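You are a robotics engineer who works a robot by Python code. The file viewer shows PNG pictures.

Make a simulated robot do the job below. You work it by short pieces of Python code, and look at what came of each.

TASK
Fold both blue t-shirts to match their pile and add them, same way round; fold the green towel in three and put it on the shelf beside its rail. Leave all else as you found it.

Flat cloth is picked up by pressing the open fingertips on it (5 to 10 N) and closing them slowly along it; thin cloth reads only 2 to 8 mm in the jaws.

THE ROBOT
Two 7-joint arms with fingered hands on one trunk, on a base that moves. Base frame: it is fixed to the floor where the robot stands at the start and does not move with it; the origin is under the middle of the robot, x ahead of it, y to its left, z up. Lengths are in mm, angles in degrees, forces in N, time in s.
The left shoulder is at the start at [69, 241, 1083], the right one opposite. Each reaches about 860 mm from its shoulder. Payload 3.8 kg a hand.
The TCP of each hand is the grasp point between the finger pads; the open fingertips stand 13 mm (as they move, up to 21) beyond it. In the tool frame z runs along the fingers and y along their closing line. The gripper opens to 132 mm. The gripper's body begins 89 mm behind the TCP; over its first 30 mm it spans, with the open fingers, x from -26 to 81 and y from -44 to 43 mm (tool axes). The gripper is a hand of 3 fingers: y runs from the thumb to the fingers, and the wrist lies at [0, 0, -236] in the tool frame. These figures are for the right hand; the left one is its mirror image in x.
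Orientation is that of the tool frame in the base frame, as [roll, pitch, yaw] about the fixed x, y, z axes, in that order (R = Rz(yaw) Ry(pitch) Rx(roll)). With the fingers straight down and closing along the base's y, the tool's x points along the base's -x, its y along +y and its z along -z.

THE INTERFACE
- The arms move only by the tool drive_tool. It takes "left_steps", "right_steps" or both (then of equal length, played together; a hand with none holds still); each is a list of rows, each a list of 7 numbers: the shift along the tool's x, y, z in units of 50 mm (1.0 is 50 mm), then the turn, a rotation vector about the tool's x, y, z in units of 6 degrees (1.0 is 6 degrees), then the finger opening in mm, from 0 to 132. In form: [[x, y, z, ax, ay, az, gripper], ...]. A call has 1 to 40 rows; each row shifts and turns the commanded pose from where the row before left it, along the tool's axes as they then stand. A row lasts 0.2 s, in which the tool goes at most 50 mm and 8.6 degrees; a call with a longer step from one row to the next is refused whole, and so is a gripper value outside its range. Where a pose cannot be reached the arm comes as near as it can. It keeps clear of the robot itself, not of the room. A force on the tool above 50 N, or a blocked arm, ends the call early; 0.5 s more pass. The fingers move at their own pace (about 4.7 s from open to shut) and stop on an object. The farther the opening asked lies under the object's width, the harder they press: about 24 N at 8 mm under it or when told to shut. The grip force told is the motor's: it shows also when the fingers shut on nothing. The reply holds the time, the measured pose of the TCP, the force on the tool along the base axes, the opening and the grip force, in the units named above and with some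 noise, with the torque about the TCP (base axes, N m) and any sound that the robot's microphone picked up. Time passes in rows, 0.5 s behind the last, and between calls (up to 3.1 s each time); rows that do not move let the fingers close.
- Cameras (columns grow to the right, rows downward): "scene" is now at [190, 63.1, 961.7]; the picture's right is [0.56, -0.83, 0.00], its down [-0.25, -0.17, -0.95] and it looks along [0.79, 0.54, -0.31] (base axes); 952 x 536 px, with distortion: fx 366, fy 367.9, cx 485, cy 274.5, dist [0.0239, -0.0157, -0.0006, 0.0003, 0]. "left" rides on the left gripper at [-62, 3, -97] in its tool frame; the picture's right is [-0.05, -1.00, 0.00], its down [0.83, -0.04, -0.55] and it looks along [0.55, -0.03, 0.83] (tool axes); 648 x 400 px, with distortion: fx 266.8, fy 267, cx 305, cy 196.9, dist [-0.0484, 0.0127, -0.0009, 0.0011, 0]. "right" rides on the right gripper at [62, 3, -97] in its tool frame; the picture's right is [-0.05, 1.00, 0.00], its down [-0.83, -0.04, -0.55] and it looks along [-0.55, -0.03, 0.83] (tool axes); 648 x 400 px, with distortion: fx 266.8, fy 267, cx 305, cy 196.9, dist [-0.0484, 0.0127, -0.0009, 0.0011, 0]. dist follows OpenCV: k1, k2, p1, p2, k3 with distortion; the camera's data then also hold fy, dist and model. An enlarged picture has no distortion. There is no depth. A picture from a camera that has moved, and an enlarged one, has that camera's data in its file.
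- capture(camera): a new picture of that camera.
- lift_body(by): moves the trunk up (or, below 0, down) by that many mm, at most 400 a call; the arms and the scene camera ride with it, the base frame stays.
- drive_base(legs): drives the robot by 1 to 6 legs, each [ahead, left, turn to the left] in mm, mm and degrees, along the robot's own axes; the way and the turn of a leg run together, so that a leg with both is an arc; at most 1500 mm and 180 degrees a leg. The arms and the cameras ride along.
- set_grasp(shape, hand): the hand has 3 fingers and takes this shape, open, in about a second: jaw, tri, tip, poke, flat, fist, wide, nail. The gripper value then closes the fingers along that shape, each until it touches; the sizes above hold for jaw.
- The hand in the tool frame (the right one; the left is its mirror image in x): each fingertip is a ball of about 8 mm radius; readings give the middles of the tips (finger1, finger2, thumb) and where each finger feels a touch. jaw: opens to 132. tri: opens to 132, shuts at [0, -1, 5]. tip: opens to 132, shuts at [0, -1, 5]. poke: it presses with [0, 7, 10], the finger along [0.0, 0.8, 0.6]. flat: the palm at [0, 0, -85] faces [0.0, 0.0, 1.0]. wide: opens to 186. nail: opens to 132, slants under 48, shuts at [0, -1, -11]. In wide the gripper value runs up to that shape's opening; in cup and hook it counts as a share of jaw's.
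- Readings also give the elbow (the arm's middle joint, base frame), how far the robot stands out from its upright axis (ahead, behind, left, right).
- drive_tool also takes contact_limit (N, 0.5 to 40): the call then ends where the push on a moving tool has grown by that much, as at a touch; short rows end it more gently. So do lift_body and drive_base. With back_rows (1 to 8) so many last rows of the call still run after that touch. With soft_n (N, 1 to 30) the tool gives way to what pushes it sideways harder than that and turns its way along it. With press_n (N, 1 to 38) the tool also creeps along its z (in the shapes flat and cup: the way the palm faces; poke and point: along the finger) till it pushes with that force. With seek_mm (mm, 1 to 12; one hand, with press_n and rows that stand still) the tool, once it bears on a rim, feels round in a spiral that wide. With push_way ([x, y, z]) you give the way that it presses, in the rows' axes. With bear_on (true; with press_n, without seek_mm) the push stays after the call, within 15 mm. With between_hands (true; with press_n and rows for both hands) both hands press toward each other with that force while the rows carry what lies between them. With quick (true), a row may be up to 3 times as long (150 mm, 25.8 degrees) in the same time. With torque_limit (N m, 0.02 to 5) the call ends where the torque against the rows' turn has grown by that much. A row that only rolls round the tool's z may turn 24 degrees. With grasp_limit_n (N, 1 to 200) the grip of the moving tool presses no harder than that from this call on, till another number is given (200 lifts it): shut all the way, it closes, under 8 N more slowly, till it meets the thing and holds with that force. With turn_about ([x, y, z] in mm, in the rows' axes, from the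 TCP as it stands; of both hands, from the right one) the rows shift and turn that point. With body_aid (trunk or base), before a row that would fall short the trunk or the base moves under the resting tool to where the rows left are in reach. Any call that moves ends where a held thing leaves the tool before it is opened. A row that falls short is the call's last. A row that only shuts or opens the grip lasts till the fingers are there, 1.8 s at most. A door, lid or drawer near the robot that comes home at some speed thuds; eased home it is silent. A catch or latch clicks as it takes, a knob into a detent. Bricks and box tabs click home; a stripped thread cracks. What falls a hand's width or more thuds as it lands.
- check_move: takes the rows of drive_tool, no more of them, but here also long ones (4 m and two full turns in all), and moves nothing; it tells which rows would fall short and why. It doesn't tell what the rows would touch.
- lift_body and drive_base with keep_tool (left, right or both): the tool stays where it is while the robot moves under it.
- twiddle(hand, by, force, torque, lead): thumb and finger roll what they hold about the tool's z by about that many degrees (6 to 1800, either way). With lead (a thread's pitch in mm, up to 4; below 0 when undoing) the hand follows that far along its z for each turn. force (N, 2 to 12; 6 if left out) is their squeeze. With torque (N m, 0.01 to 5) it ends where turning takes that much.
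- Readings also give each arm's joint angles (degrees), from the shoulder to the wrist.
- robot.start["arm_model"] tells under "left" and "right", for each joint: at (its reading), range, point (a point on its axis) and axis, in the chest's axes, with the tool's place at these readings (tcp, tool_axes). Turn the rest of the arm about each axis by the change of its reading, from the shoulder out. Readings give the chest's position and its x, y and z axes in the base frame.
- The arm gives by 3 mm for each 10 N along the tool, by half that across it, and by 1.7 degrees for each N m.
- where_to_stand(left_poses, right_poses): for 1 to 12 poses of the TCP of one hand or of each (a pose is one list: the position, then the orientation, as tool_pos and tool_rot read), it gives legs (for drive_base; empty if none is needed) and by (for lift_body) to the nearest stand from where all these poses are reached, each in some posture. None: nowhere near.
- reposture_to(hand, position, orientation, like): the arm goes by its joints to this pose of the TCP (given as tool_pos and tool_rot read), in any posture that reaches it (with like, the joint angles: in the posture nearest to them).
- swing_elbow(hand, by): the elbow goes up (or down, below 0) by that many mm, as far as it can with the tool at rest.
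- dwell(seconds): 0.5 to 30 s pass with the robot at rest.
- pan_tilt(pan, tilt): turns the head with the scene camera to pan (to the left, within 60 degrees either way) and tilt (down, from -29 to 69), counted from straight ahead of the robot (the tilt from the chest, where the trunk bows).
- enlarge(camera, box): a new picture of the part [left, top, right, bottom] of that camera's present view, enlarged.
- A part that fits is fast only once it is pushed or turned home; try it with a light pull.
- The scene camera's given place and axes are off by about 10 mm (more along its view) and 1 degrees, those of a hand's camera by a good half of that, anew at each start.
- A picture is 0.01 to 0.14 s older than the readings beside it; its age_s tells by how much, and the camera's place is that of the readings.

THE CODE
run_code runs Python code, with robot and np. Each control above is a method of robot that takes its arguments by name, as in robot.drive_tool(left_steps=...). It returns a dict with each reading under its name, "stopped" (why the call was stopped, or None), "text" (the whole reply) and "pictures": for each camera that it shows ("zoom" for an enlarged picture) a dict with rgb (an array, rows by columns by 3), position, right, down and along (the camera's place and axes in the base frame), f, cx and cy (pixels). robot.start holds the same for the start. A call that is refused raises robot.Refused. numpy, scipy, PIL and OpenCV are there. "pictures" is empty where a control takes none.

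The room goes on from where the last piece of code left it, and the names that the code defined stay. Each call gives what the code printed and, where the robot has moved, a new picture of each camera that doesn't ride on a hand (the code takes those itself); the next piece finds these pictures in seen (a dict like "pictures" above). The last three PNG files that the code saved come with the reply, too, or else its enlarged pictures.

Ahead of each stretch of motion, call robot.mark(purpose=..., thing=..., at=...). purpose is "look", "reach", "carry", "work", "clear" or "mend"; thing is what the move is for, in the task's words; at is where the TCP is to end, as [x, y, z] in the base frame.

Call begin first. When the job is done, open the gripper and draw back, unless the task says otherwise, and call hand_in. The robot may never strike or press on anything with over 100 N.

Request:
begin()

```text
The code runs in /workdir/runs/start0.
t: 0.0
left_tool_pos: [327.0, 357.5, 1226.8]
left_tool_rot: [-179.6, -0.5, 179.7]
left_force: [0.0, 0.0, 0.0]
left_wrist_torque: [0.0, 0.0, 0.0]
left_finger_gap: 131.8
left_grip_force: 0.1
left_shape: jaw
left_fingertips: [[-11.9, 74.1, 5.3], [12.1, 75.0, 5.2], [-0.2, -74.7, 4.6]]
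left_joint angles: [41.8, 143.0, 9.8, 91.5, -34.6, 110.3, -69.1]
left_elbow: [69.1, 440.0, 1338.0]
right_tool_pos: [306.0, -0.4, 1295.0]
right_tool_rot: [180.0, -0.2, 179.9]
right_force: [0.0, 0.0, 0.0]
right_wrist_torque: [0.0, 0.0, 0.0]
right_finger_gap: 131.8
right_grip_force: 0.0
right_shape: jaw
right_fingertips: [[11.9, 74.5, 5.5], [-11.8, 73.8, 5.4], [-0.1, -75.1, 4.2]]
right_joint angles: [168.7, 43.7, -77.8, 75.1, 143.1, -115.1, -7.1]
right_elbow: [256.0, -256.1, 1384.1]
trunk travel left (down, up): [-392.0, 89.0]
robot x, y, heading: [1.1, 0.1, -0.0]
stands out: [410.0, 280.0, 520.0, 320.0]
chest position: [36.1, 0.1, 1092.5]
chest axes: [[0.9077, 0.0, -0.4195], [0.0, 1.0, 0.0], [0.4195, 0.0, 0.9077]]
head pan, tilt: [34.3, 17.8]
at 0 s; pictures: scene
```

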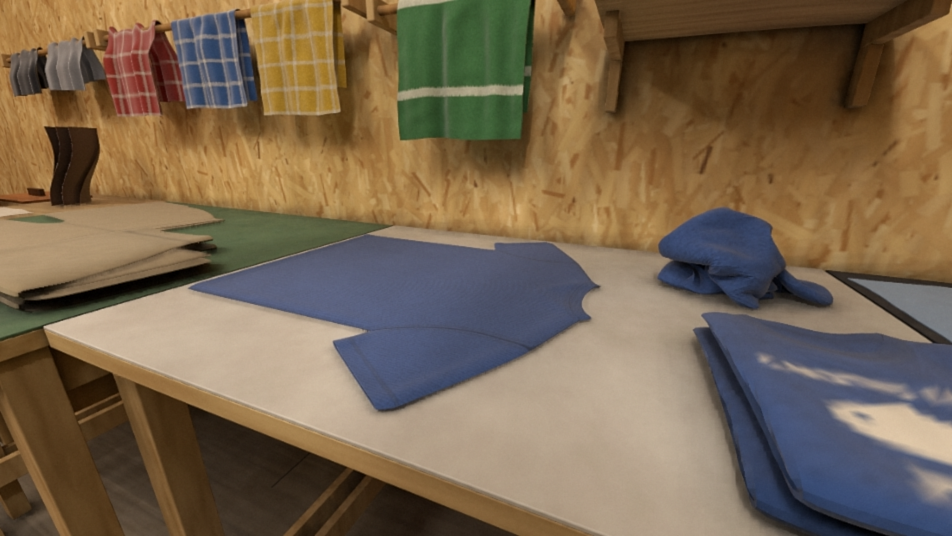

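```python
import json, os
s=robot.start
print({k:(v if k not in('pictures',) else None) for k,v in s.items() if k!='text'})
p=s['pictures']['scene']
print({k:v for k,v in p.items() if k!='rgb'})
print(os.getcwd(), os.listdir('.'))
print([m for m in dir(robot) if not m.startswith('_')])
```

```text
{'stopped': None, 't': 0.0, 'left_tool_pos': [327.0, 357.5, 1226.8], 'left_tool_rot': [-179.6, -0.5, 179.7], 'left_force': [0.0, 0.0, 0.0], 'left_wrist_torque': [0.0, 0.0, 0.0], 'left_finger_gap': 131.8, 'left_grip_force': 0.1, 'left_shape': 'jaw', 'left_fingertips': [[-11.9, 74.1, 5.3], [12.1, 75.0, 5.2], [-0.2, -74.7, 4.6]], 'left_joint angles': [41.8, 143.0, 9.8, 91.5, -34.6, 110.3, -69.1], 'left_elbow': [69.1, 440.0, 1338.0], 'right_tool_pos': [306.0, -0.4, 1295.0], 'right_tool_rot': [180.0, -0.2, 179.9], 'right_force': [0.0, 0.0, 0.0], 'right_wrist_torque': [0.0, 0.0, 0.0], 'right_finger_gap': 131.8, 'right_grip_force': 0.0, 'right_shape': 'jaw', 'right_fingertips': [[11.9, 74.5, 5.5], [-11.8, 73.8, 5.4], [-0.1, -75.1, 4.2]], 'right_joint angles': [168.7, 43.7, -77.8, 75.1, 143.1, -115.1, -7.1], 'right_elbow': [256.0, -256.1, 1384.1], 'trunk travel left (down, up)': [-392.0, 89.0], 'robot x, y, heading': [1.1, 0.1, -0.0], 'stands out': [410.0, 280.0, 520.0, 320.0], 'chest position': [36.1, 0.1, 1092.5], 'chest axes': [[0.9077, 0.0, -0.4195], [0.0, 1.0, 0.0], [0.4195, 0.0, 0.9077]], 'head pan, tilt': [34.3, 17.8], 'pictures': None, 'arm_model': {'left': {'at': [41.77, 142.96, 9.81, 91.46, -34.55, 110.32, -69.09], 'range': [[-66.0, 170.0], [-23.0, 147.0], [-147.0, 147.0], [2.0, 144.0], [-164.0, 164.0], [-115.0, 115.0], [-172.0, 172.0]], 'point': [[20.0, 173.9, 0.0], [33.6, 241.4, 5.0], [-4.1, 303.9, 68.4], [-72.9, 440.3, 237.1], [-21.8, 427.1, 321.8], [110.2, 359.1, 459.2],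 [132.9, 358.7, 409.1]], 'axis': [[0.0, -0.9553, -0.2955], [0.7459, -0.1968, 0.6363], [0.3894, -0.6462, -0.6563], [0.6596, 0.693, -0.291], [-0.6526, 0.336, -0.6792], [0.3318, 0.9325, 0.1425], [-0.4123, 0.0074, 0.911]], 'slides': [False, False, False, False, False, False, False], 'tcp': [207.7, 357.4, 243.9], 'tool_axes': [[-0.911, 0.0045, -0.4123], [0.0072, 1.0, -0.0049], [0.4123, -0.0074, -0.911]]}, 'right': {'at': [168.66, 43.65, -77.77, 75.11, 143.11, -115.08, -7.08], 'range': [[-66.0, 170.0], [-23.0, 147.0], [-147.0, 147.0], [2.0, 144.0], [-164.0, 164.0], [-115.0, 115.0], [-172.0, 172.0]], 'point': [[20.0, -173.9, 0.0], [24.0, -231.0, 38.6], [41.0, -247.1, 132.4], [77.2, -255.8, 357.0], [76.2, -182.3, 424.4], [61.5, -0.4, 511.9], [84.4, -0.5, 461.9]], 'axis': [[0.0, -0.9553, 0.2955], [0.9805, -0.0581, -0.1879], [0.1761, -0.1663, 0.9702], [-0.9768, -0.1516, 0.1513], [-0.0726, 0.8989, 0.4321], [0.9022, -0.1255, 0.4127], [0.4159, -0.0008, -0.9094]], 'slides': [False, False, False, False, False, False, False], 'tcp': [159.8, -0.6, 296.9], 'tool_axes': [[-0.9094, 0.0022, -0.4159], [0.0023, 1.0, 0.0002], [0.4159, -0.0008, -0.9094]]}}}
{'position': array([190. ,  63.1, 961.7]), 'right': array([ 0.564 , -0.8257,  0.    ]), 'down': array([-0.2529, -0.1727, -0.952 ]), 'along': array([ 0.7861,  0.5369, -0.3062]), 'f': 366.0, 'cx': 485.0, 'cy': 274.5, 'fy': 367.9, 'dist': array([ 0.0239, -0.0157, -0.0006,  0.0003,  0.    ]), 'model': 'radial', 'age_s': 0.08}
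/workdir/runs/start0 ['now.json', '.link', '.new', '.mark', '.shown', 'printed.txt', 'pics']
['Refused', 'start']
at 0 s; pictures: none, as the robot has not moved
```

```python
from PIL import Image
import cv2, pickle
PICS={}
def save(p,name):
    Image.fromarray(np.asarray(p['rgb']).astype(np.uint8)).save(name+'.png'); PICS[name]=p
def cam(p): return {k:(np.round(v,3).tolist() if isinstance(v,np.ndarray) else v) for k,v in p.items() if k!='rgb'}
save(robot.start['pictures']['scene'],'s0')
robot.mark(purpose='look',thing='table, pile and shelf',at=[306,0,1295])
r=robot.pan_tilt(pan=-15,tilt=25)
print(r['text'])
p=robot.capture(camera='scene')['pictures']['scene']; save(p,'s1'); print(cam(p))
for c in ('left','right'):
    p=robot.capture(camera=c)['pictures'][c]; save(p,c+'0'); print(cam(p))
```

```text
t: 1.6
left_tool_pos: [327.0, 357.4, 1226.8]
left_tool_rot: [-179.6, -0.5, 179.7]
left_force: [0.1, 0.1, -0.1]
left_wrist_torque: [-0.02, 0.02, 0.0]
left_finger_gap: 131.8
left_grip_force: 0.0
left_shape: jaw
left_fingertips: [[-11.9, 74.1, 5.3], [12.1, 75.0, 5.2], [-0.2, -74.7, 4.6]]
left_joint angles: [41.8, 143.0, 9.8, 91.5, -34.6, 110.3, -69.1]
left_elbow: [69.1, 440.0, 1338.0]
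right_tool_pos: [306.0, -0.4, 1295.0]
right_tool_rot: [180.0, -0.2, 179.9]
right_force: [0.0, 0.0, 0.0]
right_wrist_torque: [0.0, 0.0, 0.0]
right_finger_gap: 131.8
right_grip_force: 0.1
right_shape: jaw
right_fingertips: [[11.9, 74.5, 5.5], [-11.8, 73.8, 5.4], [-0.1, -75.1, 4.2]]
right_joint angles: [168.7, 43.6, -77.8, 75.1, 143.1, -115.1, -7.1]
right_elbow: [256.0, -256.1, 1384.1]
trunk travel left (down, up): [-392.0, 89.0]
robot x, y, heading: [1.1, 0.2, -0.0]
stands out: [410.0, 280.0, 520.0, 320.0]
chest position: [36.1, 0.1, 1092.5]
chest axes: [[0.9077, 0.0, -0.4195], [0.0, 1.0, 0.0], [0.4195, 0.0, 0.9077]]
head pan, tilt: [-15.0, 25.0]
{'position': [203.2, -28.3, 947.9], 'right': [-0.258, -0.966, 0.0], 'down': [-0.409, 0.109, -0.906], 'along': [0.875, -0.234, -0.423], 'f': 366.0, 'cx': 485.0, 'cy': 274.5, 'fy': 367.9, 'dist': [0.024, -0.016, -0.001, 0.0, 0.0], 'model': 'radial', 'age_s': 0.088}
{'position': [389.3, 361.4, 1323.6], 'right': [0.047, -0.999, 0.008], 'down': [-0.826, -0.034, 0.562], 'along': [-0.561, -0.033, -0.827], 'f': 266.8, 'cx': 305.0, 'cy': 196.9, 'fy': 267.0, 'dist': [-0.048, 0.013, -0.001, 0.001, 0.0], 'model': 'radial', 'age_s': 0.1}
{'position': [242.7, 2.9, 1392.4], 'right': [0.055, 0.999, -0.002], 'down': [0.833, -0.045, 0.552], 'along': [0.551, -0.032, -0.834], 'f': 266.8, 'cx': 305.0, 'cy': 196.9, 'fy': 267.0, 'dist': [-0.048, 0.013, -0.001, 0.001, 0.0], 'model': 'radial', 'age_s': 0.087}
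at 2 s; pictures: scene, s1.png, left0.png, right0.png
```

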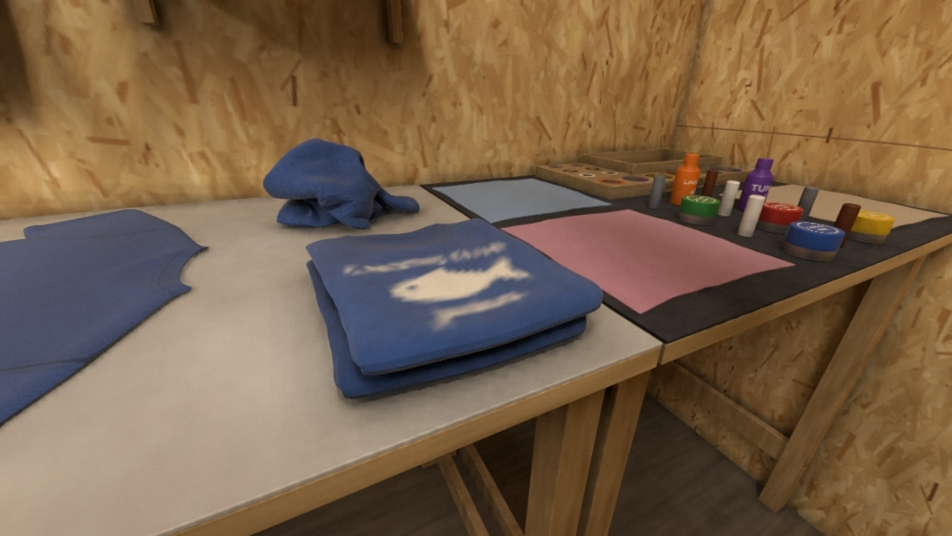

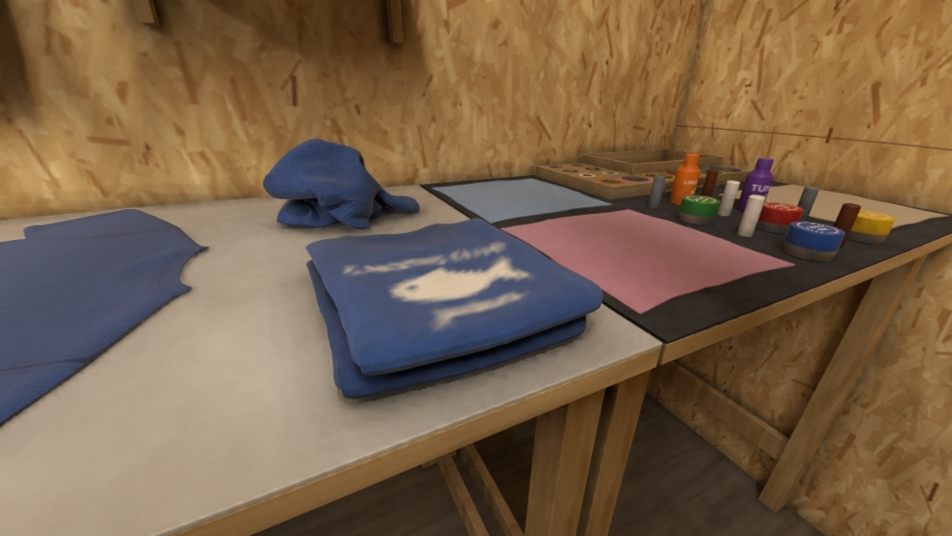

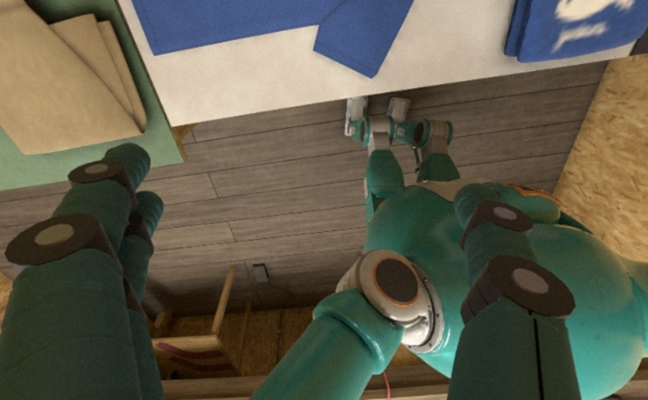

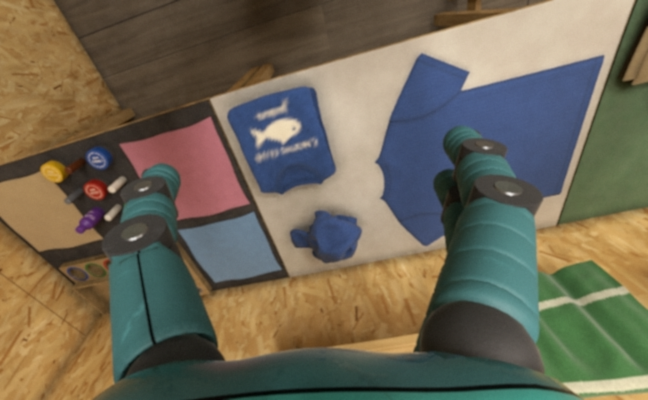

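```python
def Kof(p):
    return np.array([[p['f'],0,p['cx']],[0,p.get('fy',p['f']),p['cy']],[0,0,1.]]), np.array(p.get('dist',np.zeros(5)),float)
def ray(p,u,v):
    K,d=Kof(p)
    xy=cv2.undistortPointsIter(np.array([[[u,v]]],float),K,d,None,None,(cv2.TERM_CRITERIA_COUNT|cv2.TERM_CRITERIA_EPS,50,1e-9))[0,0]
    w=xy[0]*np.array(p['right'])+xy[1]*np.array(p['down'])+np.array(p['along'])
    return np.array(p['position'],float),w/np.linalg.norm(w)
def onz(p,u,v,z):
    o,w=ray(p,u,v); return o+w*(z-o[2])/w[2]
def proj(p,X):
    X=np.atleast_2d(np.array(X,float))-np.array(p['position'])
    R=np.array([p['right'],p['down'],p['along']])
    c=X@R.T
    K,d=Kof(p)
    x=c[:,0]/c[:,2];y=c[:,1]/c[:,2];r2=x*x+y*y
    rad=1+d[0]*r2+d[1]*r2*r2+d[4]*r2**3
    xd=x*rad+2*d[2]*x*y+d[3]*(r2+2*x*x); yd=y*rad+d[2]*(r2+2*y*y)+2*d[3]*x*y
    out=np.stack([K[0,0]*xd+K[0,2],K[1,1]*yd+K[1,2]],1)
    out[(c[:,2]<=1)|(r2>4.5)]=-1e4
    return out
def tri(*obs):
    A=np.zeros((3,3));b=np.zeros(3);rs=[]
    for p,u,v in obs:
        o,w=ray(p,u,v);M=np.eye(3)-np.outer(w,w);A+=M;b+=M@o;rs.append((o,M))
    X=np.linalg.solve(A,b)
    return np.round(X,1),[round(float(np.linalg.norm(M@(X-o))),1) for o,M in rs]
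def zoom(camera,box,name):
    p=robot.enlarge(camera=camera,box=box)['pictures']['zoom']; save(p,name); return p
p=zoom('right',[200,60,400,280],'z1');print(cam(p),p['rgb'].shape)
p=zoom('right',[360,20,640,280],'z2')
p=zoom('scene',[280,190,630,420],'z3')
```

```text
{'position': [242.7, 2.9, 1392.4], 'right': [0.055, 0.999, -0.002], 'down': [0.833, -0.045, 0.552], 'along': [0.551, -0.032, -0.834], 'f': 474.8, 'cx': 333.4, 'cy': 247.8, 'age_s': 0.087} (398, 648, 3)
at 2 s; pictures: z1.png, z2.png, z3.png
```

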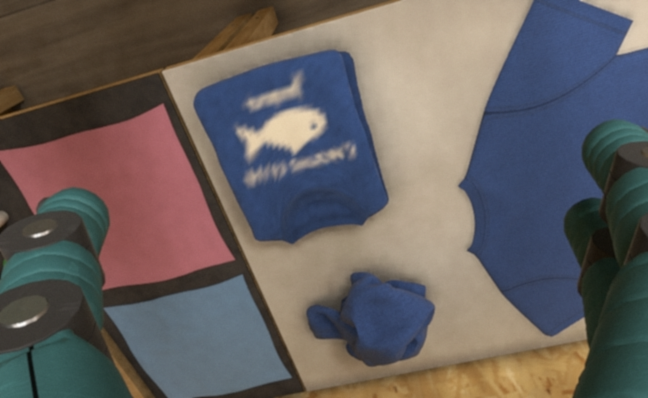

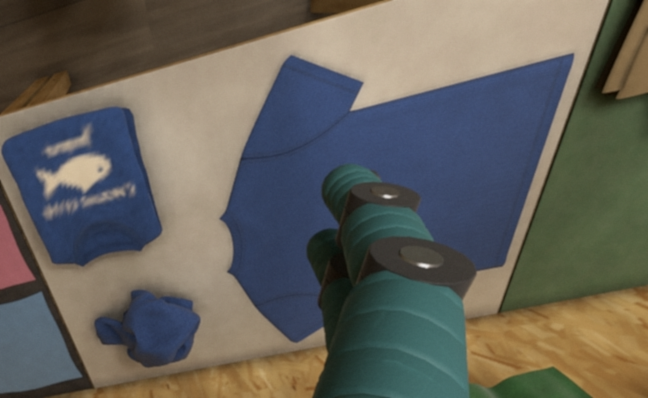

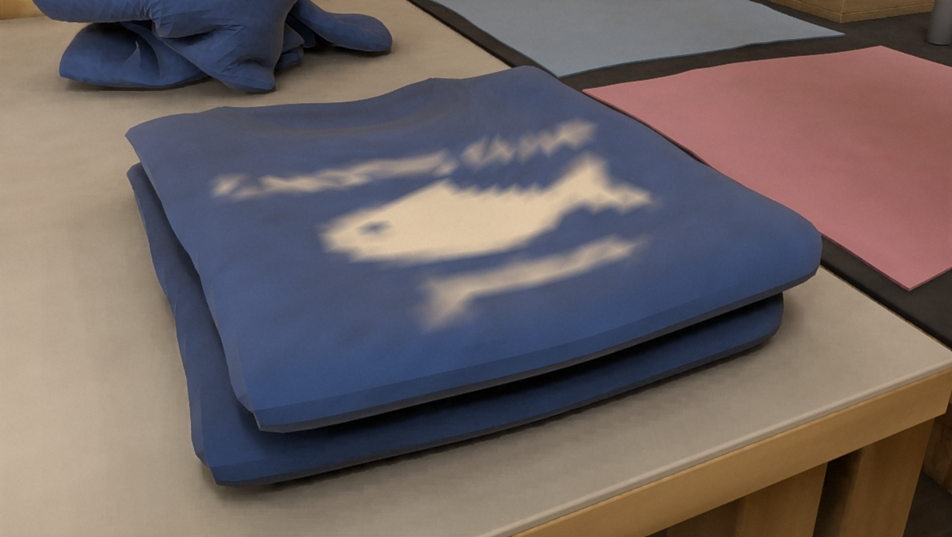

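```python
s0,s1,R0,L0=PICS['s0'],PICS['s1'],PICS['right0'],PICS['left0']
print(tri((s1,662,345),(R0,211,98)))
print(tri((s0,381,411),(R0,422,53),(L0,372,78)))
print(tri((s0,333,341),(R0,468,72),(L0,313,51)))
print(tri((s0,190,288),(R0,604,56),(L0,155,55)))
print(tri((s0,44,327),(L0,172,127)))
print('collar',tri((s0,591,319),(R0,376,163),(s1,192,289)))
print('collar',tri((s0,600,287),(R0,381,200),(s1,208,247)))
print('back right',tri((s1,419,185),(R0,289,277),(s0,822,269)))
```

```text
(array([ 371.9, -205.9,  796.1]), [5.5, 5.5])
(array([306.7, 228.2, 809.6]), [6.4, 3.4, 4.4])
(array([345.7, 335.1, 806.7]), [6.8, 5.7, 6.9])
(array([330.3, 610.2, 804. ]), [9.2, 8.4, 8.0])
(array([206.5, 612.6, 804.9]), [10.0, 10.0])
collar (array([549.4, 160.6, 796.4]), [10.8, 3.5, 12.5])
collar (array([660.9, 185.7, 796.1]), [11.3, 2.5, 11.8])
back right (array([967.9, -83.6, 790.4]), [10.9, 9.8, 19.4])
at 2 s; pictures: none, as the robot has not moved
```

```python
robot.mark(purpose='look',thing='green towel, rail and shelf',at=[306,0,1295])
r=robot.pan_tilt(pan=15,tilt=-12)
p=robot.capture(camera='scene')['pictures']['scene']; save(p,'s2'); print(cam(p))
def ortho(p,z,x0,x1,y0,y1,sc=1.0,ang=0,org=(0,0),grid=50,name=None):
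    # picture up = +X(local), picture left = +Y(local)
    a=np.radians(ang);ex=np.array([np.cos(a),np.sin(a)]);ey=np.array([-np.sin(a),np.cos(a)])
    xs=np.arange(x1,x0,-1/sc);ys=np.arange(y1,y0,-1/sc)
    YY,XX=np.meshgrid(ys,xs)
    P=np.array(org)+XX[...,None]*ex+YY[...,None]*ey
    P=np.concatenate([P,np.full(XX.shape+(1,),z)],-1).reshape(-1,3)
    uv=proj(p,P).reshape(XX.shape+(2,)).astype(np.float32)
    im=cv2.remap(np.asarray(p['rgb']).astype(np.uint8),uv[...,0],uv[...,1],cv2.INTER_CUBIC)
    im=np.ascontiguousarray(im)
    if grid:
        ov=im.copy()
        for x in np.arange(np.ceil(x0/grid)*grid,x1,grid):
            v=int(round((x1-x)*sc));cv2.line(ov,(0,v),(im.shape[1],v),(255,255,255),1)
        for y in np.arange(np.ceil(y0/grid)*grid,y1,grid):
            u=int(round((y1-y)*sc));cv2.line(ov,(u,0),(u,im.shape[0]),(255,255,255),1)
        im=cv2.addWeighted(im,0.8,ov,0.2,0)
        for x in np.arange(np.ceil(x0/grid)*grid,x1,grid):
            v=int(round((x1-x)*sc));cv2.putText(im,str(int(x)),(2,v-2),0,0.38,(255,255,0),1,cv2.LINE_AA)
        for y in np.arange(np.ceil(y0/grid)*grid,y1,grid):
            u=int(round((y1-y)*sc));cv2.putText(im,str(int(y)),(u+2,11),0,0.38,(255,255,0),1,cv2.LINE_AA)
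    if name: Image.fromarray(im).save(name+'.png')
    return im
ortho(R0,800,250,1100,-400,750,1.0,11.4,name='o1');
ortho(s0,800,250,1100,-400,750,1.0,11.4,name='o2');
```

```text
{'position': [203.4, 28.5, 996.5], 'right': [0.26, -0.966, 0.0], 'down': [0.0, 0.0, -1.0], 'along': [0.966, 0.26, 0.0], 'f': 366.0, 'cx': 485.0, 'cy': 274.5, 'fy': 367.9, 'dist': [0.024, -0.016, -0.001, 0.0, 0.0], 'model': 'radial', 'age_s': 0.108}
at 3 s; pictures: scene, s2.png, o1.png, o2.png
```

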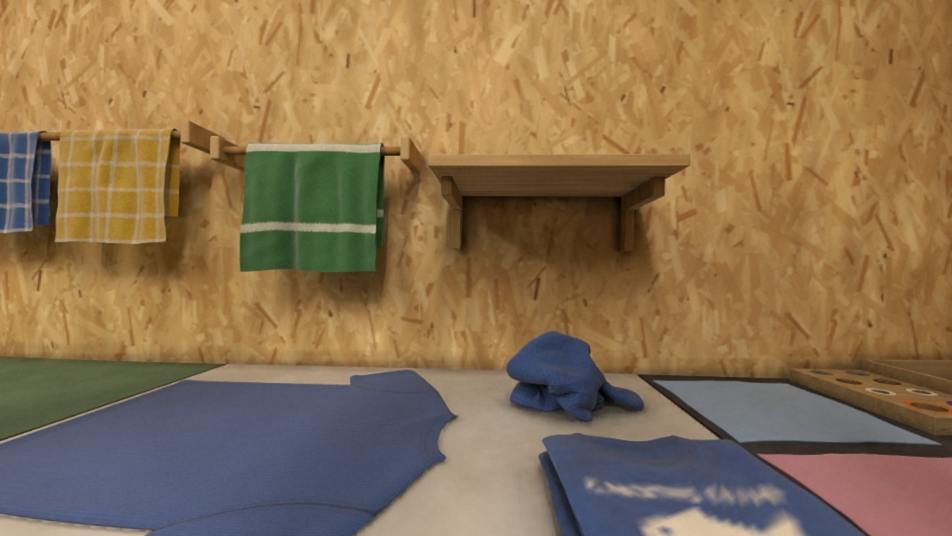

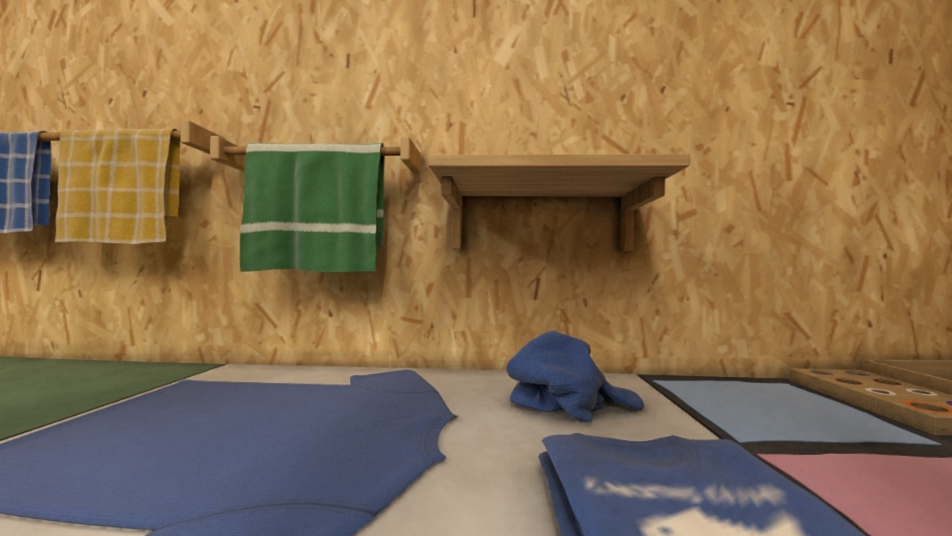

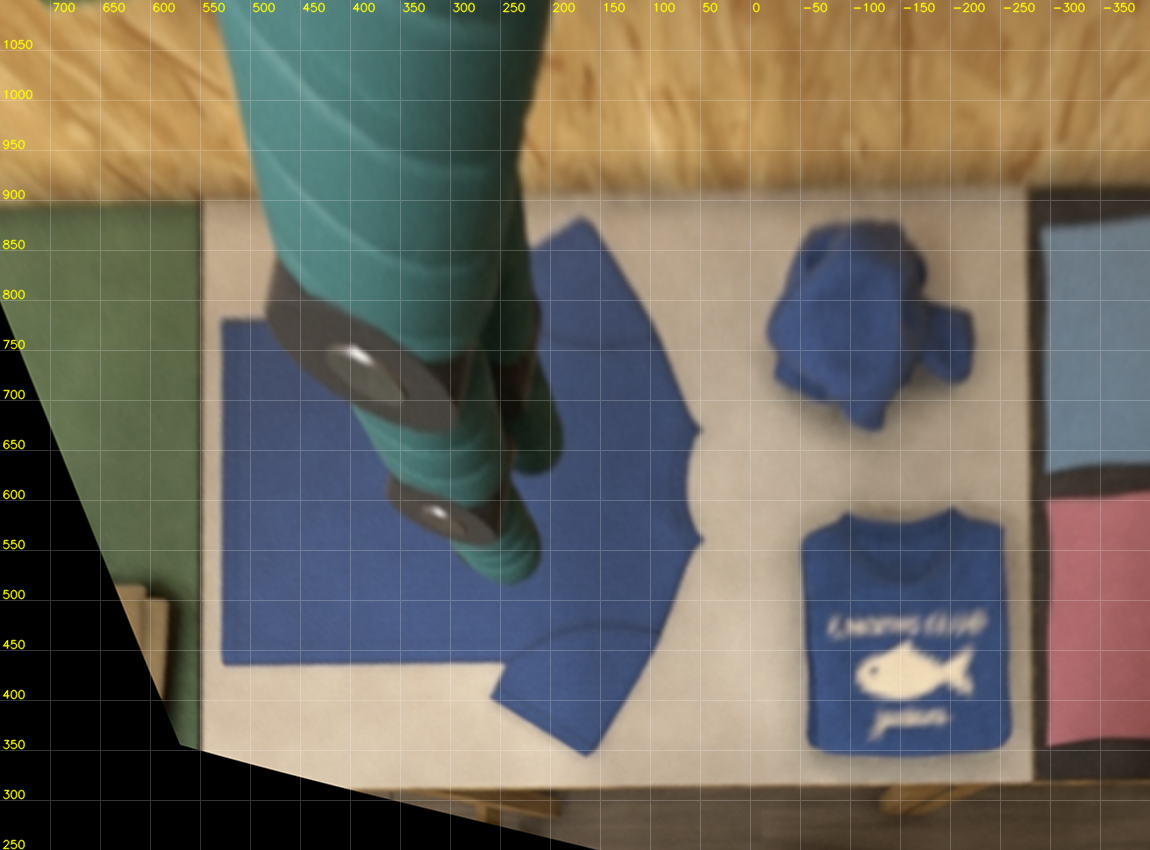

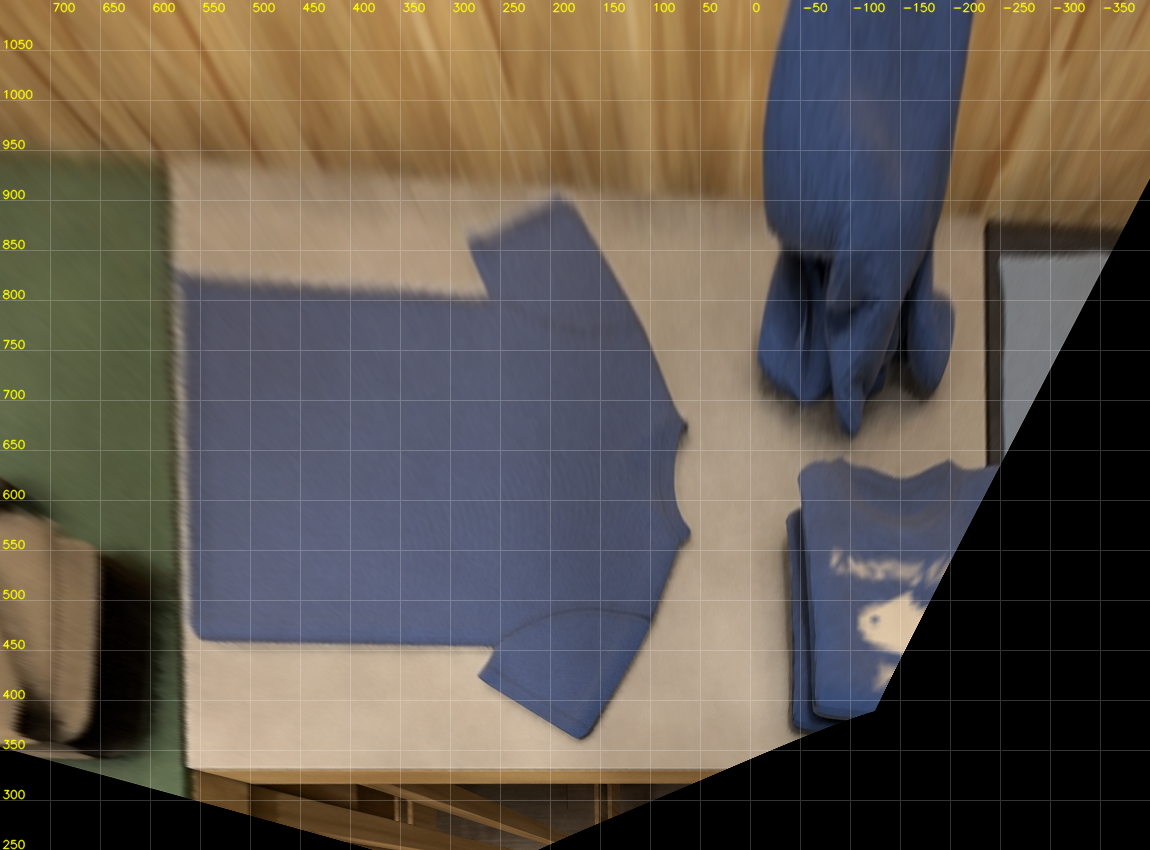

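```python
zoom('scene',[170,110,470,290],'z1'); zoom('scene',[480,315,680,435],'z2'); zoom('scene',[300,350,500,480],'z3')
s2=PICS['s2']
print('towel bl',tri((s0,399,140),(s2,240,271)))
print('towel br',tri((s0,521,139),(s2,376,270)))
print('bracket l bottom',tri((s0,610,111),(s2,454,249),(s1,147,25)))
print('bracket r bottom',tri((s0,857,107),(s2,627,251),(s1,396,44)))
```

```text
towel bl (array([ 922.4,  843.9, 1003.3]), [2.6, 2.6])
towel br (array([1008.9,  521.4, 1003.7]), [5.0, 5.0])
bracket l bottom (array([1037.8,  324.6, 1056.5]), [6.4, 5.9, 5.6])
bracket r bottom (array([1143.7,  -77.5, 1051. ]), [9.2, 6.4, 8.7])
at 3 s; pictures: z1.png, z2.png, z3.png
```

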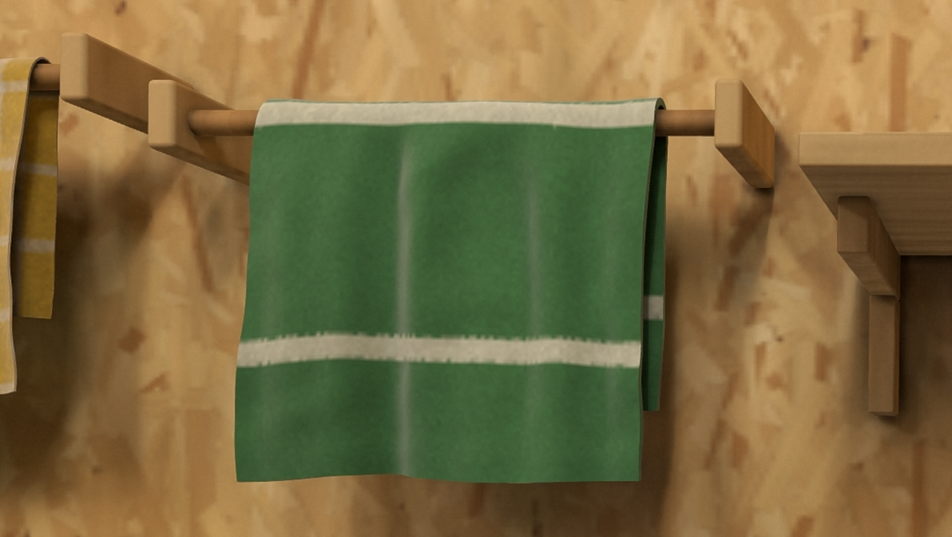

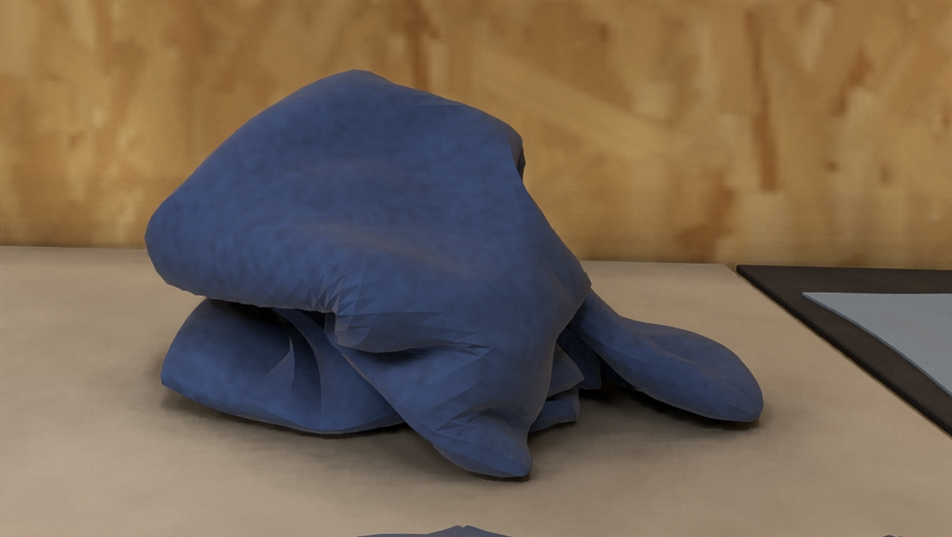

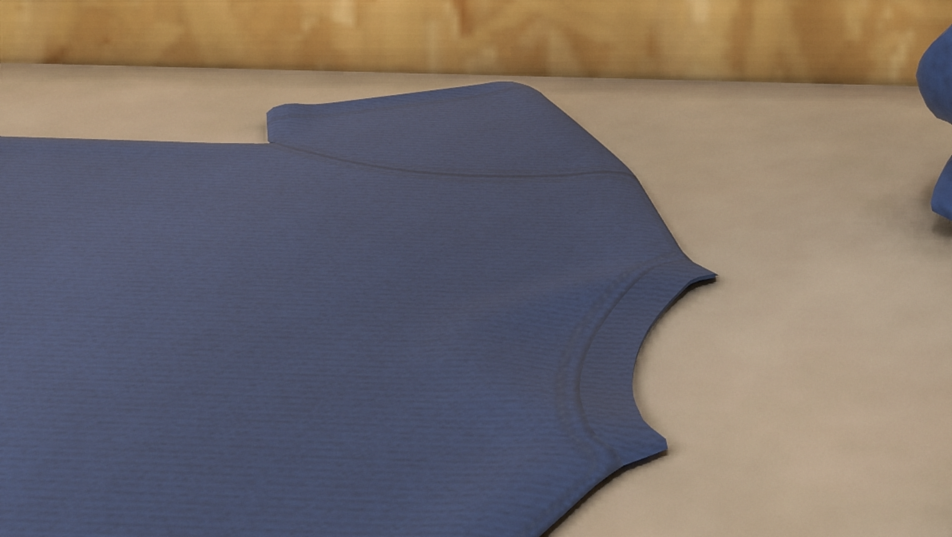

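```python
zoom('left',[300,40,648,300],'z1'); zoom('right',[270,190,380,280],'z2'); zoom('right',[480,240,648,400],'z3')
print(onz(L0,357,98,0),onz(L0,400,98,0),onz(L0,357,135,0))
```

```text
[77.40168444 84.62082628  0.        ] [  88.30331499 -124.49538728    0.        ] [-1.08911042e+02  5.60456349e+01  2.27373675e-13]
at 3 s; pictures: z1.png, z2.png, z3.png
```

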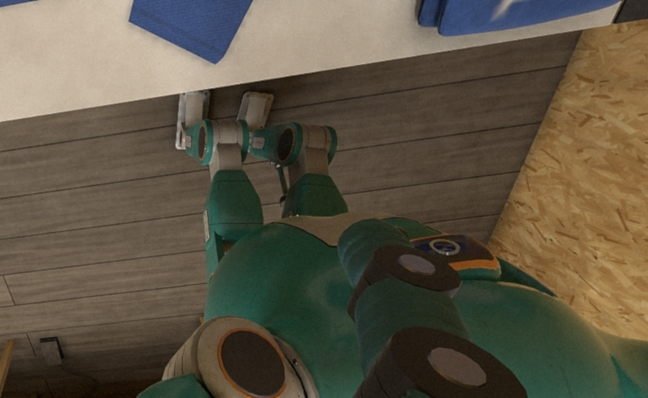

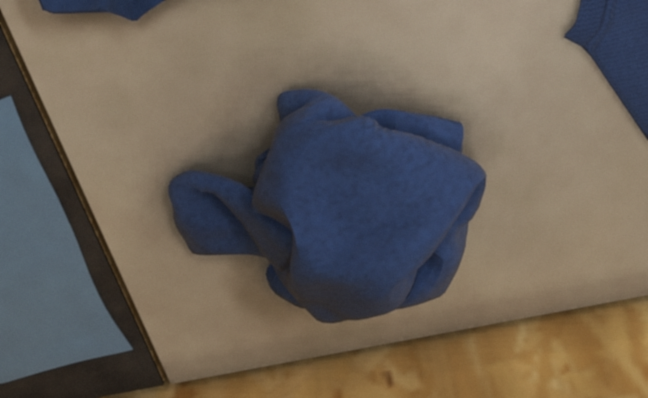

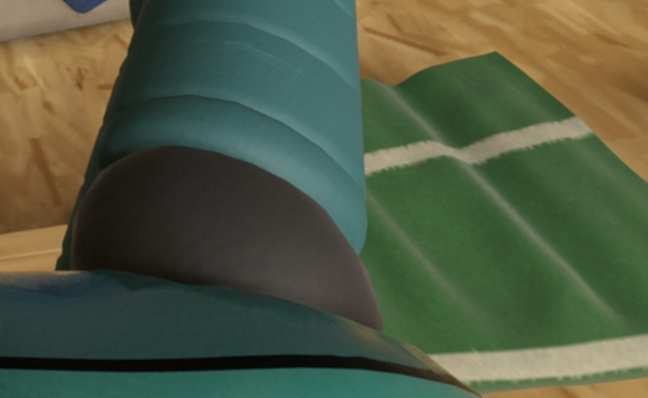

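```python
from scipy.optimize import least_squares
from scipy.spatial.transform import Rotation as Rot
sift=cv2.SIFT_create(4000,contrastThreshold=0.015)
def feats(p):
    g=cv2.cvtColor(np.asarray(p['rgb']).astype(np.uint8),cv2.COLOR_RGB2GRAY); return sift.detectAndCompute(g,None)
def match(pa,pb,ratio=0.7,tol=25):
    ka,da=feats(pa);kb,db=feats(pb)
    ms=cv2.BFMatcher().knnMatch(da,db,k=2);out=[]
    for m,n in ms:
        if m.distance<ratio*n.distance:
            a=ka[m.queryIdx].pt;b=kb[m.trainIdx].pt
            X,e=tri((pa,*a),(pb,*b))
            out.append((a,b,X,e[0]))
    return [o for o in out if o[3]<tol]
M={}
for a,b in (('s0','s1'),('s0','s2'),('s1','s2')):
    M[a,b]=match(PICS[a],PICS[b]); print(a,b,len(M[a,b]),np.median([o[3] for o in M[a,b]]))
def corr(p,e):
    q=dict(p); R=np.array([p['right'],p['down'],p['along']]).T
    R2=R@Rot.from_rotvec(np.radians(e[:3])).as_matrix()
    q['right'],q['down'],q['along']=R2.T; q['position']=np.array(p['position'])+R@np.array(e[3:6]); return q
man=[[('s1',662,345),('right0',211,98)],
[('s0',381,411),('right0',422,53),('left0',372,78)],
[('s0',333,341),('right0',468,72),('left0',313,51)],
[('s0',190,288),('right0',604,56),('left0',155,55)],
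[('s0',44,327),('left0',172,127)],
[('s0',591,319),('right0',376,163),('s1',192,289),('s2',446,457)],
[('s0',600,287),('right0',381,200),('s1',208,247),('s2',458,416)],
[('s1',419,185),('right0',289,277),('s0',822,269),('s2',637,374)],
[('s0',366,329),('right0',463,90),('left0',320,24)]]
def which(n): return {'s':0,'r':1,'l':2}[n[0]]
def resid(x):
    E=x[:18].reshape(3,6); zt=x[18]
    P={n:corr(PICS[n],E[which(n)]) for n in ('s0','s1','s2','right0','left0')}
    r=[]
    for (a,b),L in M.items():
        for o in L[::2]:
            o1,w1=ray(P[a],*o[0]);o2,w2=ray(P[b],*o[1])
            t=o2-o1;n=np.cross(t,w1);n/=np.linalg.norm(n)
            r.append(n@w2*366/0.7)
    for i,f in enumerate(man):
        X=np.array([x[19+2*i],x[20+2*i],zt])
        for n,u,v in f: r+=list((proj(P[n],X)[0]-[u,v])/1.0)
    r+=list(E[0]/[0.7,0.7,0.7,7,7,10])+list(E[1]/[.45,.45,.45,4,4,6])+list(E[2]/[.45,.45,.45,4,4,6])
    return np.array(r)
x0=np.concatenate([np.zeros(18),[800]]+[tri(*[(PICS[n],u,v) for n,u,v in f])[0][:2] for f in man])
sol=least_squares(resid,x0,loss='soft_l1',max_nfev=30)
print(np.round(sol.x[:18].reshape(3,6),2),sol.x[18]); print(np.round(sol.x[19:].reshape(-1,2))); print(np.round(sol.fun[-70:],1))
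ERR={'scene':sol.x[:6],'right':sol.x[6:12],'left':sol.x[12:18]}
```

```text
s0 s1 154 7.0
s0 s2 501 3.7
s1 s2 222 5.9
[[-4.000e-01  1.260e+00 -7.500e-01 -1.449e+01 -1.148e+01 -3.306e+01]
 [ 2.000e-02  3.500e-01  4.200e-01  1.600e+00 -5.400e-01 -8.730e+00]
 [-1.000e-01 -1.000e-02 -4.000e-02 -1.990e+00  3.100e-01  9.250e+00]] 811.6245436106908
[[ 361. -198.]
 [ 299.  235.]
 [ 339.  344.]
 [ 322.  613.]
 [ 195.  610.]
 [ 537.  164.]
 [ 648.  187.]
 [ 944.  -87.]
 [ 375.  339.]]
[-0.3 -0.8 -0.9 -0.2  0.6  0.3  0.4  2.3  2.4 -0.5 -0.1 -0.8 -0.1  0.5
 -0.   0.1 -0.1 -0.1 -0.3 -2.4  0.7 -0.2 -0.3 -1.3 -0.8 -0.  -0.4  0.5
  1.3  0.1 -0.4 -1.  -0.6 -0.3  0.   0.8  0.4 -0.4  0.   0.3 -0.3  0.7
 -0.1  0.8 -0.3  0.1  2.5  0.9  0.6  0.2 -2.7  1.  -0.6  1.8 -1.1 -2.1
 -1.6 -3.3  0.   0.8  0.9  0.4 -0.1 -1.5 -0.2 -0.  -0.1 -0.5  0.1  1.5]
at 3 s; pictures: none, as the robot has not moved
```

```python
np.set_printoptions(suppress=True,precision=2,linewidth=160)
print(np.round(np.percentile(np.abs(sol.fun[:400]),[50,90]),2))
AM=robot.start['arm_model']
def fk(hand,q,full=False):
    m=AM[hand];R=np.eye(3);t=np.zeros(3);pts=[];axs=[]
    for i in range(7):
        a=np.array(m['axis'][i]);a=a/np.linalg.norm(a);p=np.array(m['point'][i])
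        pts.append(R@p+t);axs.append(R@a)
        Ri=Rot.from_rotvec(a*np.radians(q[i]-m['at'][i])).as_matrix()
        t=t+R@(p-Ri@p);R=R@Ri
    T=np.array(m['tool_axes']).T
    if full: return R@np.array(m['tcp'])+t,R@T,np.array(pts),np.array(axs)
    return R@np.array(m['tcp'])+t,R@T
C=np.array(robot.start['chest axes']).T;c0=np.array(robot.start['chest position'])
for h in ('left','right'):
    p,R=fk(h,robot.start[h+'_joint angles']);print(C@p+c0,Rot.from_matrix(C@R).as_euler('xyz',degrees=True))
    p,R,pts,axs=fk(h,[0,0,0,2,0,0,0],True);print(p,R,pts,axs,sep='\n')
def rpy(R): return Rot.from_matrix(R).as_euler('xyz',degrees=True)
TH=11.4
def Tb(X,Y,z):
    a=np.radians(TH);return np.array([X*np.cos(a)-Y*np.sin(a),X*np.sin(a)+Y*np.cos(a),z])
for yawl,yawr in ((180,180),(90,90),(-90,-90),(0,0)):
    L=[list(Tb(450,510,815))+[180,0,yawl+TH],list(Tb(770,510,815))+[180,0,yawl+TH]]
    Rr=[list(Tb(400,160,815))+[180,0,yawr+TH],list(Tb(820,160,815))+[180,0,yawr+TH]]
    print(yawl,robot.where_to_stand(left_poses=L,right_poses=Rr)['text'])
```

```text
[0.54 2.73]
[ 326.92  357.55 1226.81] [-179.66   -0.42  179.74]
[  38.51  243.   -856.98]
[[-0.    1.    0.03]
 [ 1.    0.    0.  ]
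 [ 0.    0.03 -1.  ]]
[[  20.    173.9     0.  ]
 [  20.04  242.94    0.03]
 [  19.95  242.93  -96.65]
 [  49.53  242.9  -322.31]
 [  23.26  242.99 -418.59]
 [  30.29  243.04 -620.77]
 [  32.17  243.03 -675.74]]
[[ 0.   -0.96 -0.3 ]
 [ 1.    0.   -0.  ]
 [ 0.   -0.    1.  ]
 [ 0.   -1.   -0.  ]
 [-0.03 -0.    1.  ]
 [ 0.   -1.   -0.  ]
 [-0.03 -0.    1.  ]]
[ 305.8    -0.84 1295.26] [-179.97   -0.19  179.84]
[  38.78 -242.94 -857.17]
[[-0.    1.    0.03]
 [ 1.    0.   -0.  ]
 [-0.    0.03 -1.  ]]
[[  20.   -173.9     0.  ]
 [  20.01 -242.94    0.  ]
 [  20.03 -242.96  -96.67]
 [  49.61 -242.9  -322.41]
 [  23.44 -242.93 -418.65]
 [  30.54 -242.95 -620.91]
 [  32.41 -242.99 -675.87]]
[[ 0.   -0.96  0.3 ]
 [-1.    0.    0.  ]
 [-0.    0.   -1.  ]
 [ 0.   -1.   -0.  ]
 [ 0.03 -0.   -1.  ]
 [ 0.   -1.    0.  ]
 [ 0.03 -0.   -1.  ]]
180 legs: None
by: None
90 legs: None
by: None
-90 legs: None
by: None
0 legs: None
by: None
at 3 s; pictures: scene
```

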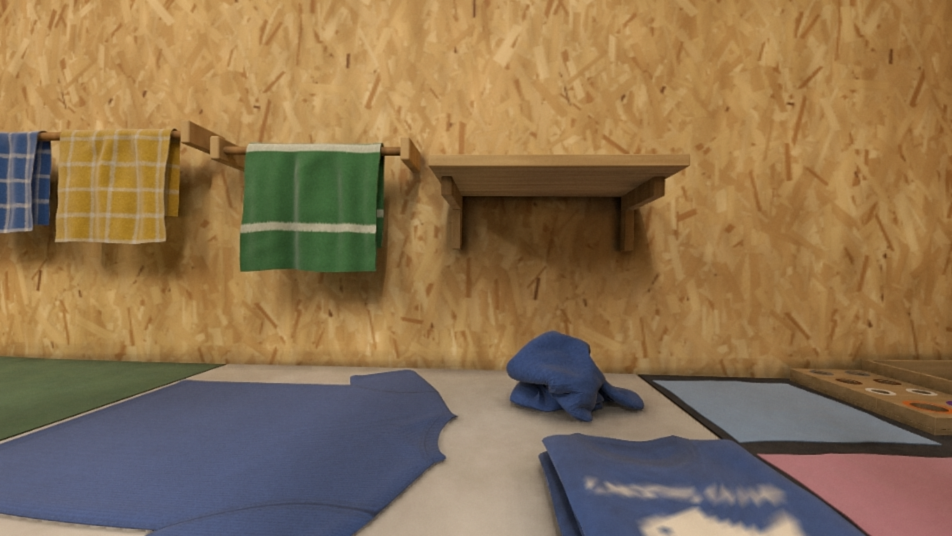

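```python
for X in (450,600,700,770,850):
    print(X,robot.where_to_stand(left_poses=[list(Tb(X,500,815))+[180,0,180+TH]])['text'].replace('\n',' '), '|', robot.where_to_stand(right_poses=[list(Tb(X,160,815))+[180,0,180+TH]])['text'].replace('\n',' '))
def ik(hand,p,R,q0,iters=60,wq=0.0,qpref=None):
    m=AM[hand];rg=np.array(m['range'],float);q=np.array(q0,float)
    for it in range(iters):
        pc,Rc,pts,axs=fk(hand,q,True)
        e=np.concatenate([(p-pc),200*Rot.from_matrix(R@Rc.T).as_rotvec()])
        if np.linalg.norm(e)<0.3: break
        J=np.concatenate([np.cross(axs,pc-pts).T,200*axs.T])
        free=np.ones(7)
        for k in range(2):
            Jf=J*free
            dq=np.degrees(Jf.T@np.linalg.solve(Jf@Jf.T+100*np.eye(6),e))
            bad=((q<=rg[:,0]+1.01)&(dq<0))|((q>=rg[:,1]-1.01)&(dq>0))
            if not bad.any(): break
            free[bad]=0
        s=np.abs(dq).max()
        if s>15: dq*=15/s
        q=np.clip(q+dq,rg[:,0]+1,rg[:,1]-1)
    return q,np.linalg.norm(e)
```

```text
450 legs: [] by: 0.0 | legs: [[75.0, 75.0, 0.0]] by: 0.0
600 legs: [[75.0, 75.0, 0.0]] by: 0.0 | legs: [[150.0, 150.0, 0.0]] by: 0.0
700 legs: [[150.0, 75.0, 0.0]] by: 0.0 | legs: [[150.0, 300.0, 0.0]] by: 0.0
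770 legs: [[225.0, 150.0, 0.0]] by: 0.0 | legs: [[150.0, 300.0, 0.0], [0.0, 0.0, 15.0]] by: 0.0
850 legs: [[225.0, 150.0, 0.0], [0.0, 0.0, -15.0]] by: 0.0 | legs: [[150.0, 150.0, 0.0], [0.0, 0.0, 60.0]] by: 0.0
at 3 s; pictures: scene
```

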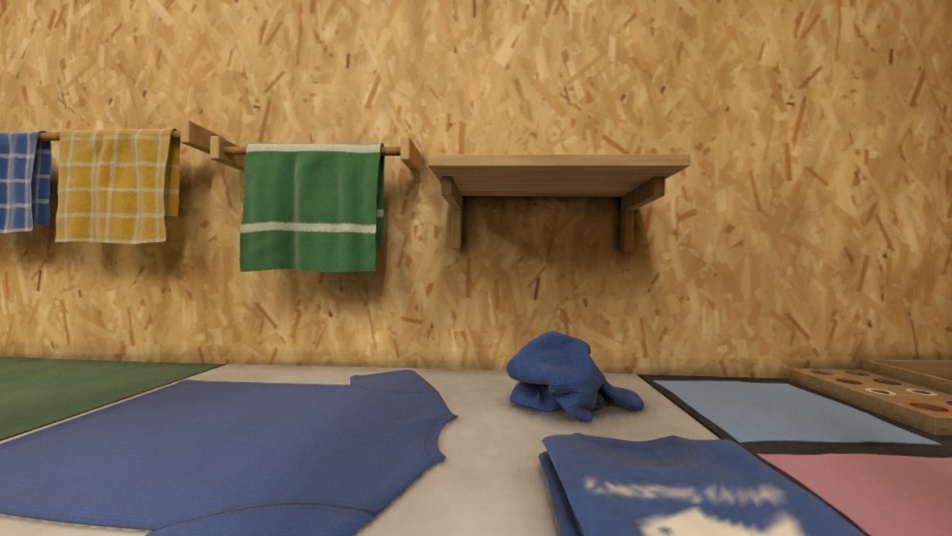

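```python
import time
def Rtool(yaw,tilt=0,tdir=0):
    """fingers down; tool y (thumb->fingers) points along heading yaw (deg); then lean the fingers by tilt toward heading tdir"""
    a=np.radians(yaw);y=np.array([np.cos(a),np.sin(a),0]);z=np.array([0,0,-1.]);R=np.array([np.cross(y,z),y,z]).T
    d=np.radians(tdir);ax=np.cross([0,0,-1.],[np.cos(d),np.sin(d),0])
    return Rot.from_rotvec(ax*np.radians(tilt)).as_matrix()@R
t0=time.time()
for yaw in (90,-90,0):
  for y in (100,180):
    row=[]
    for x in (200,250,300,600,650,680):
        r=robot.where_to_stand(left_poses=[[x,y,820]+list(rpy(Rtool(yaw)))])
        row.append((x,'ok' if r['legs']==[] and r['by']==0 else (r['legs'],r['by'])))
    print(yaw,y,row)
print(time.time()-t0)
```

```text
90 100 [(200, ([[-75.0, 75.0, 0.0]], 0.0)), (250, ([[0.0, 75.0, 0.0]], 0.0)), (300, 'ok'), (600, ([[75.0, 0.0, 0.0]], 0.0)), (650, ([[75.0, -75.0, 0.0]], -100.0)), (680, ([[75.0, 0.0, 0.0], [0.0, 0.0, -15.0]], 0.0))]
90 180 [(200, ([[-150.0, 0.0, 0.0]], 0.0)), (250, ([[-75.0, 0.0, 0.0]], 0.0)), (300, 'ok'), (600, ([[75.0, 0.0, 0.0]], 0.0)), (650, ([[75.0, 0.0, 0.0]], -100.0)), (680, ([[150.0, 75.0, 0.0]], 0.0))]
-90 100 [(200, ([[-75.0, 75.0, 0.0]], 0.0)), (250, ([[0.0, 75.0, 0.0]], 0.0)), (300, 'ok'), (600, ([[75.0, 0.0, 0.0]], 0.0)), (650, ([[75.0, -75.0, 0.0]], -100.0)), (680, ([[75.0, 0.0, 0.0], [0.0, 0.0, -15.0]], 0.0))]
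-90 180 [(200, ([[-150.0, 0.0, 0.0]], 0.0)), (250, ([[-75.0, 0.0, 0.0]], 0.0)), (300, 'ok'), (600, ([[75.0, 0.0, 0.0]], 0.0)), (650, ([[75.0, 0.0, 0.0]], -100.0)), (680, ([[150.0, 75.0, 0.0]], 0.0))]
0 100 [(200, ([[-75.0, 75.0, 0.0]], 0.0)), (250, ([[0.0, 75.0, 0.0]], 0.0)), (300, 'ok'), (600, ([[75.0, 0.0, 0.0]], 0.0)), (650, ([[75.0, -75.0, 0.0]], -100.0)), (680, ([[75.0, 0.0, 0.0], [0.0, 0.0, -15.0]], 0.0))]
0 180 [(200, ([[-150.0, 0.0, 0.0]], 0.0)), (250, ([[-75.0, 0.0, 0.0]], 0.0)), (300, 'ok'), (600, ([[75.0, 0.0, 0.0]], 0.0)), (650, ([[75.0, 0.0, 0.0]], -100.0)), (680, ([[150.0, 75.0, 0.0]], 0.0))]
4.700139999389648
at 3 s; pictures: scene
```

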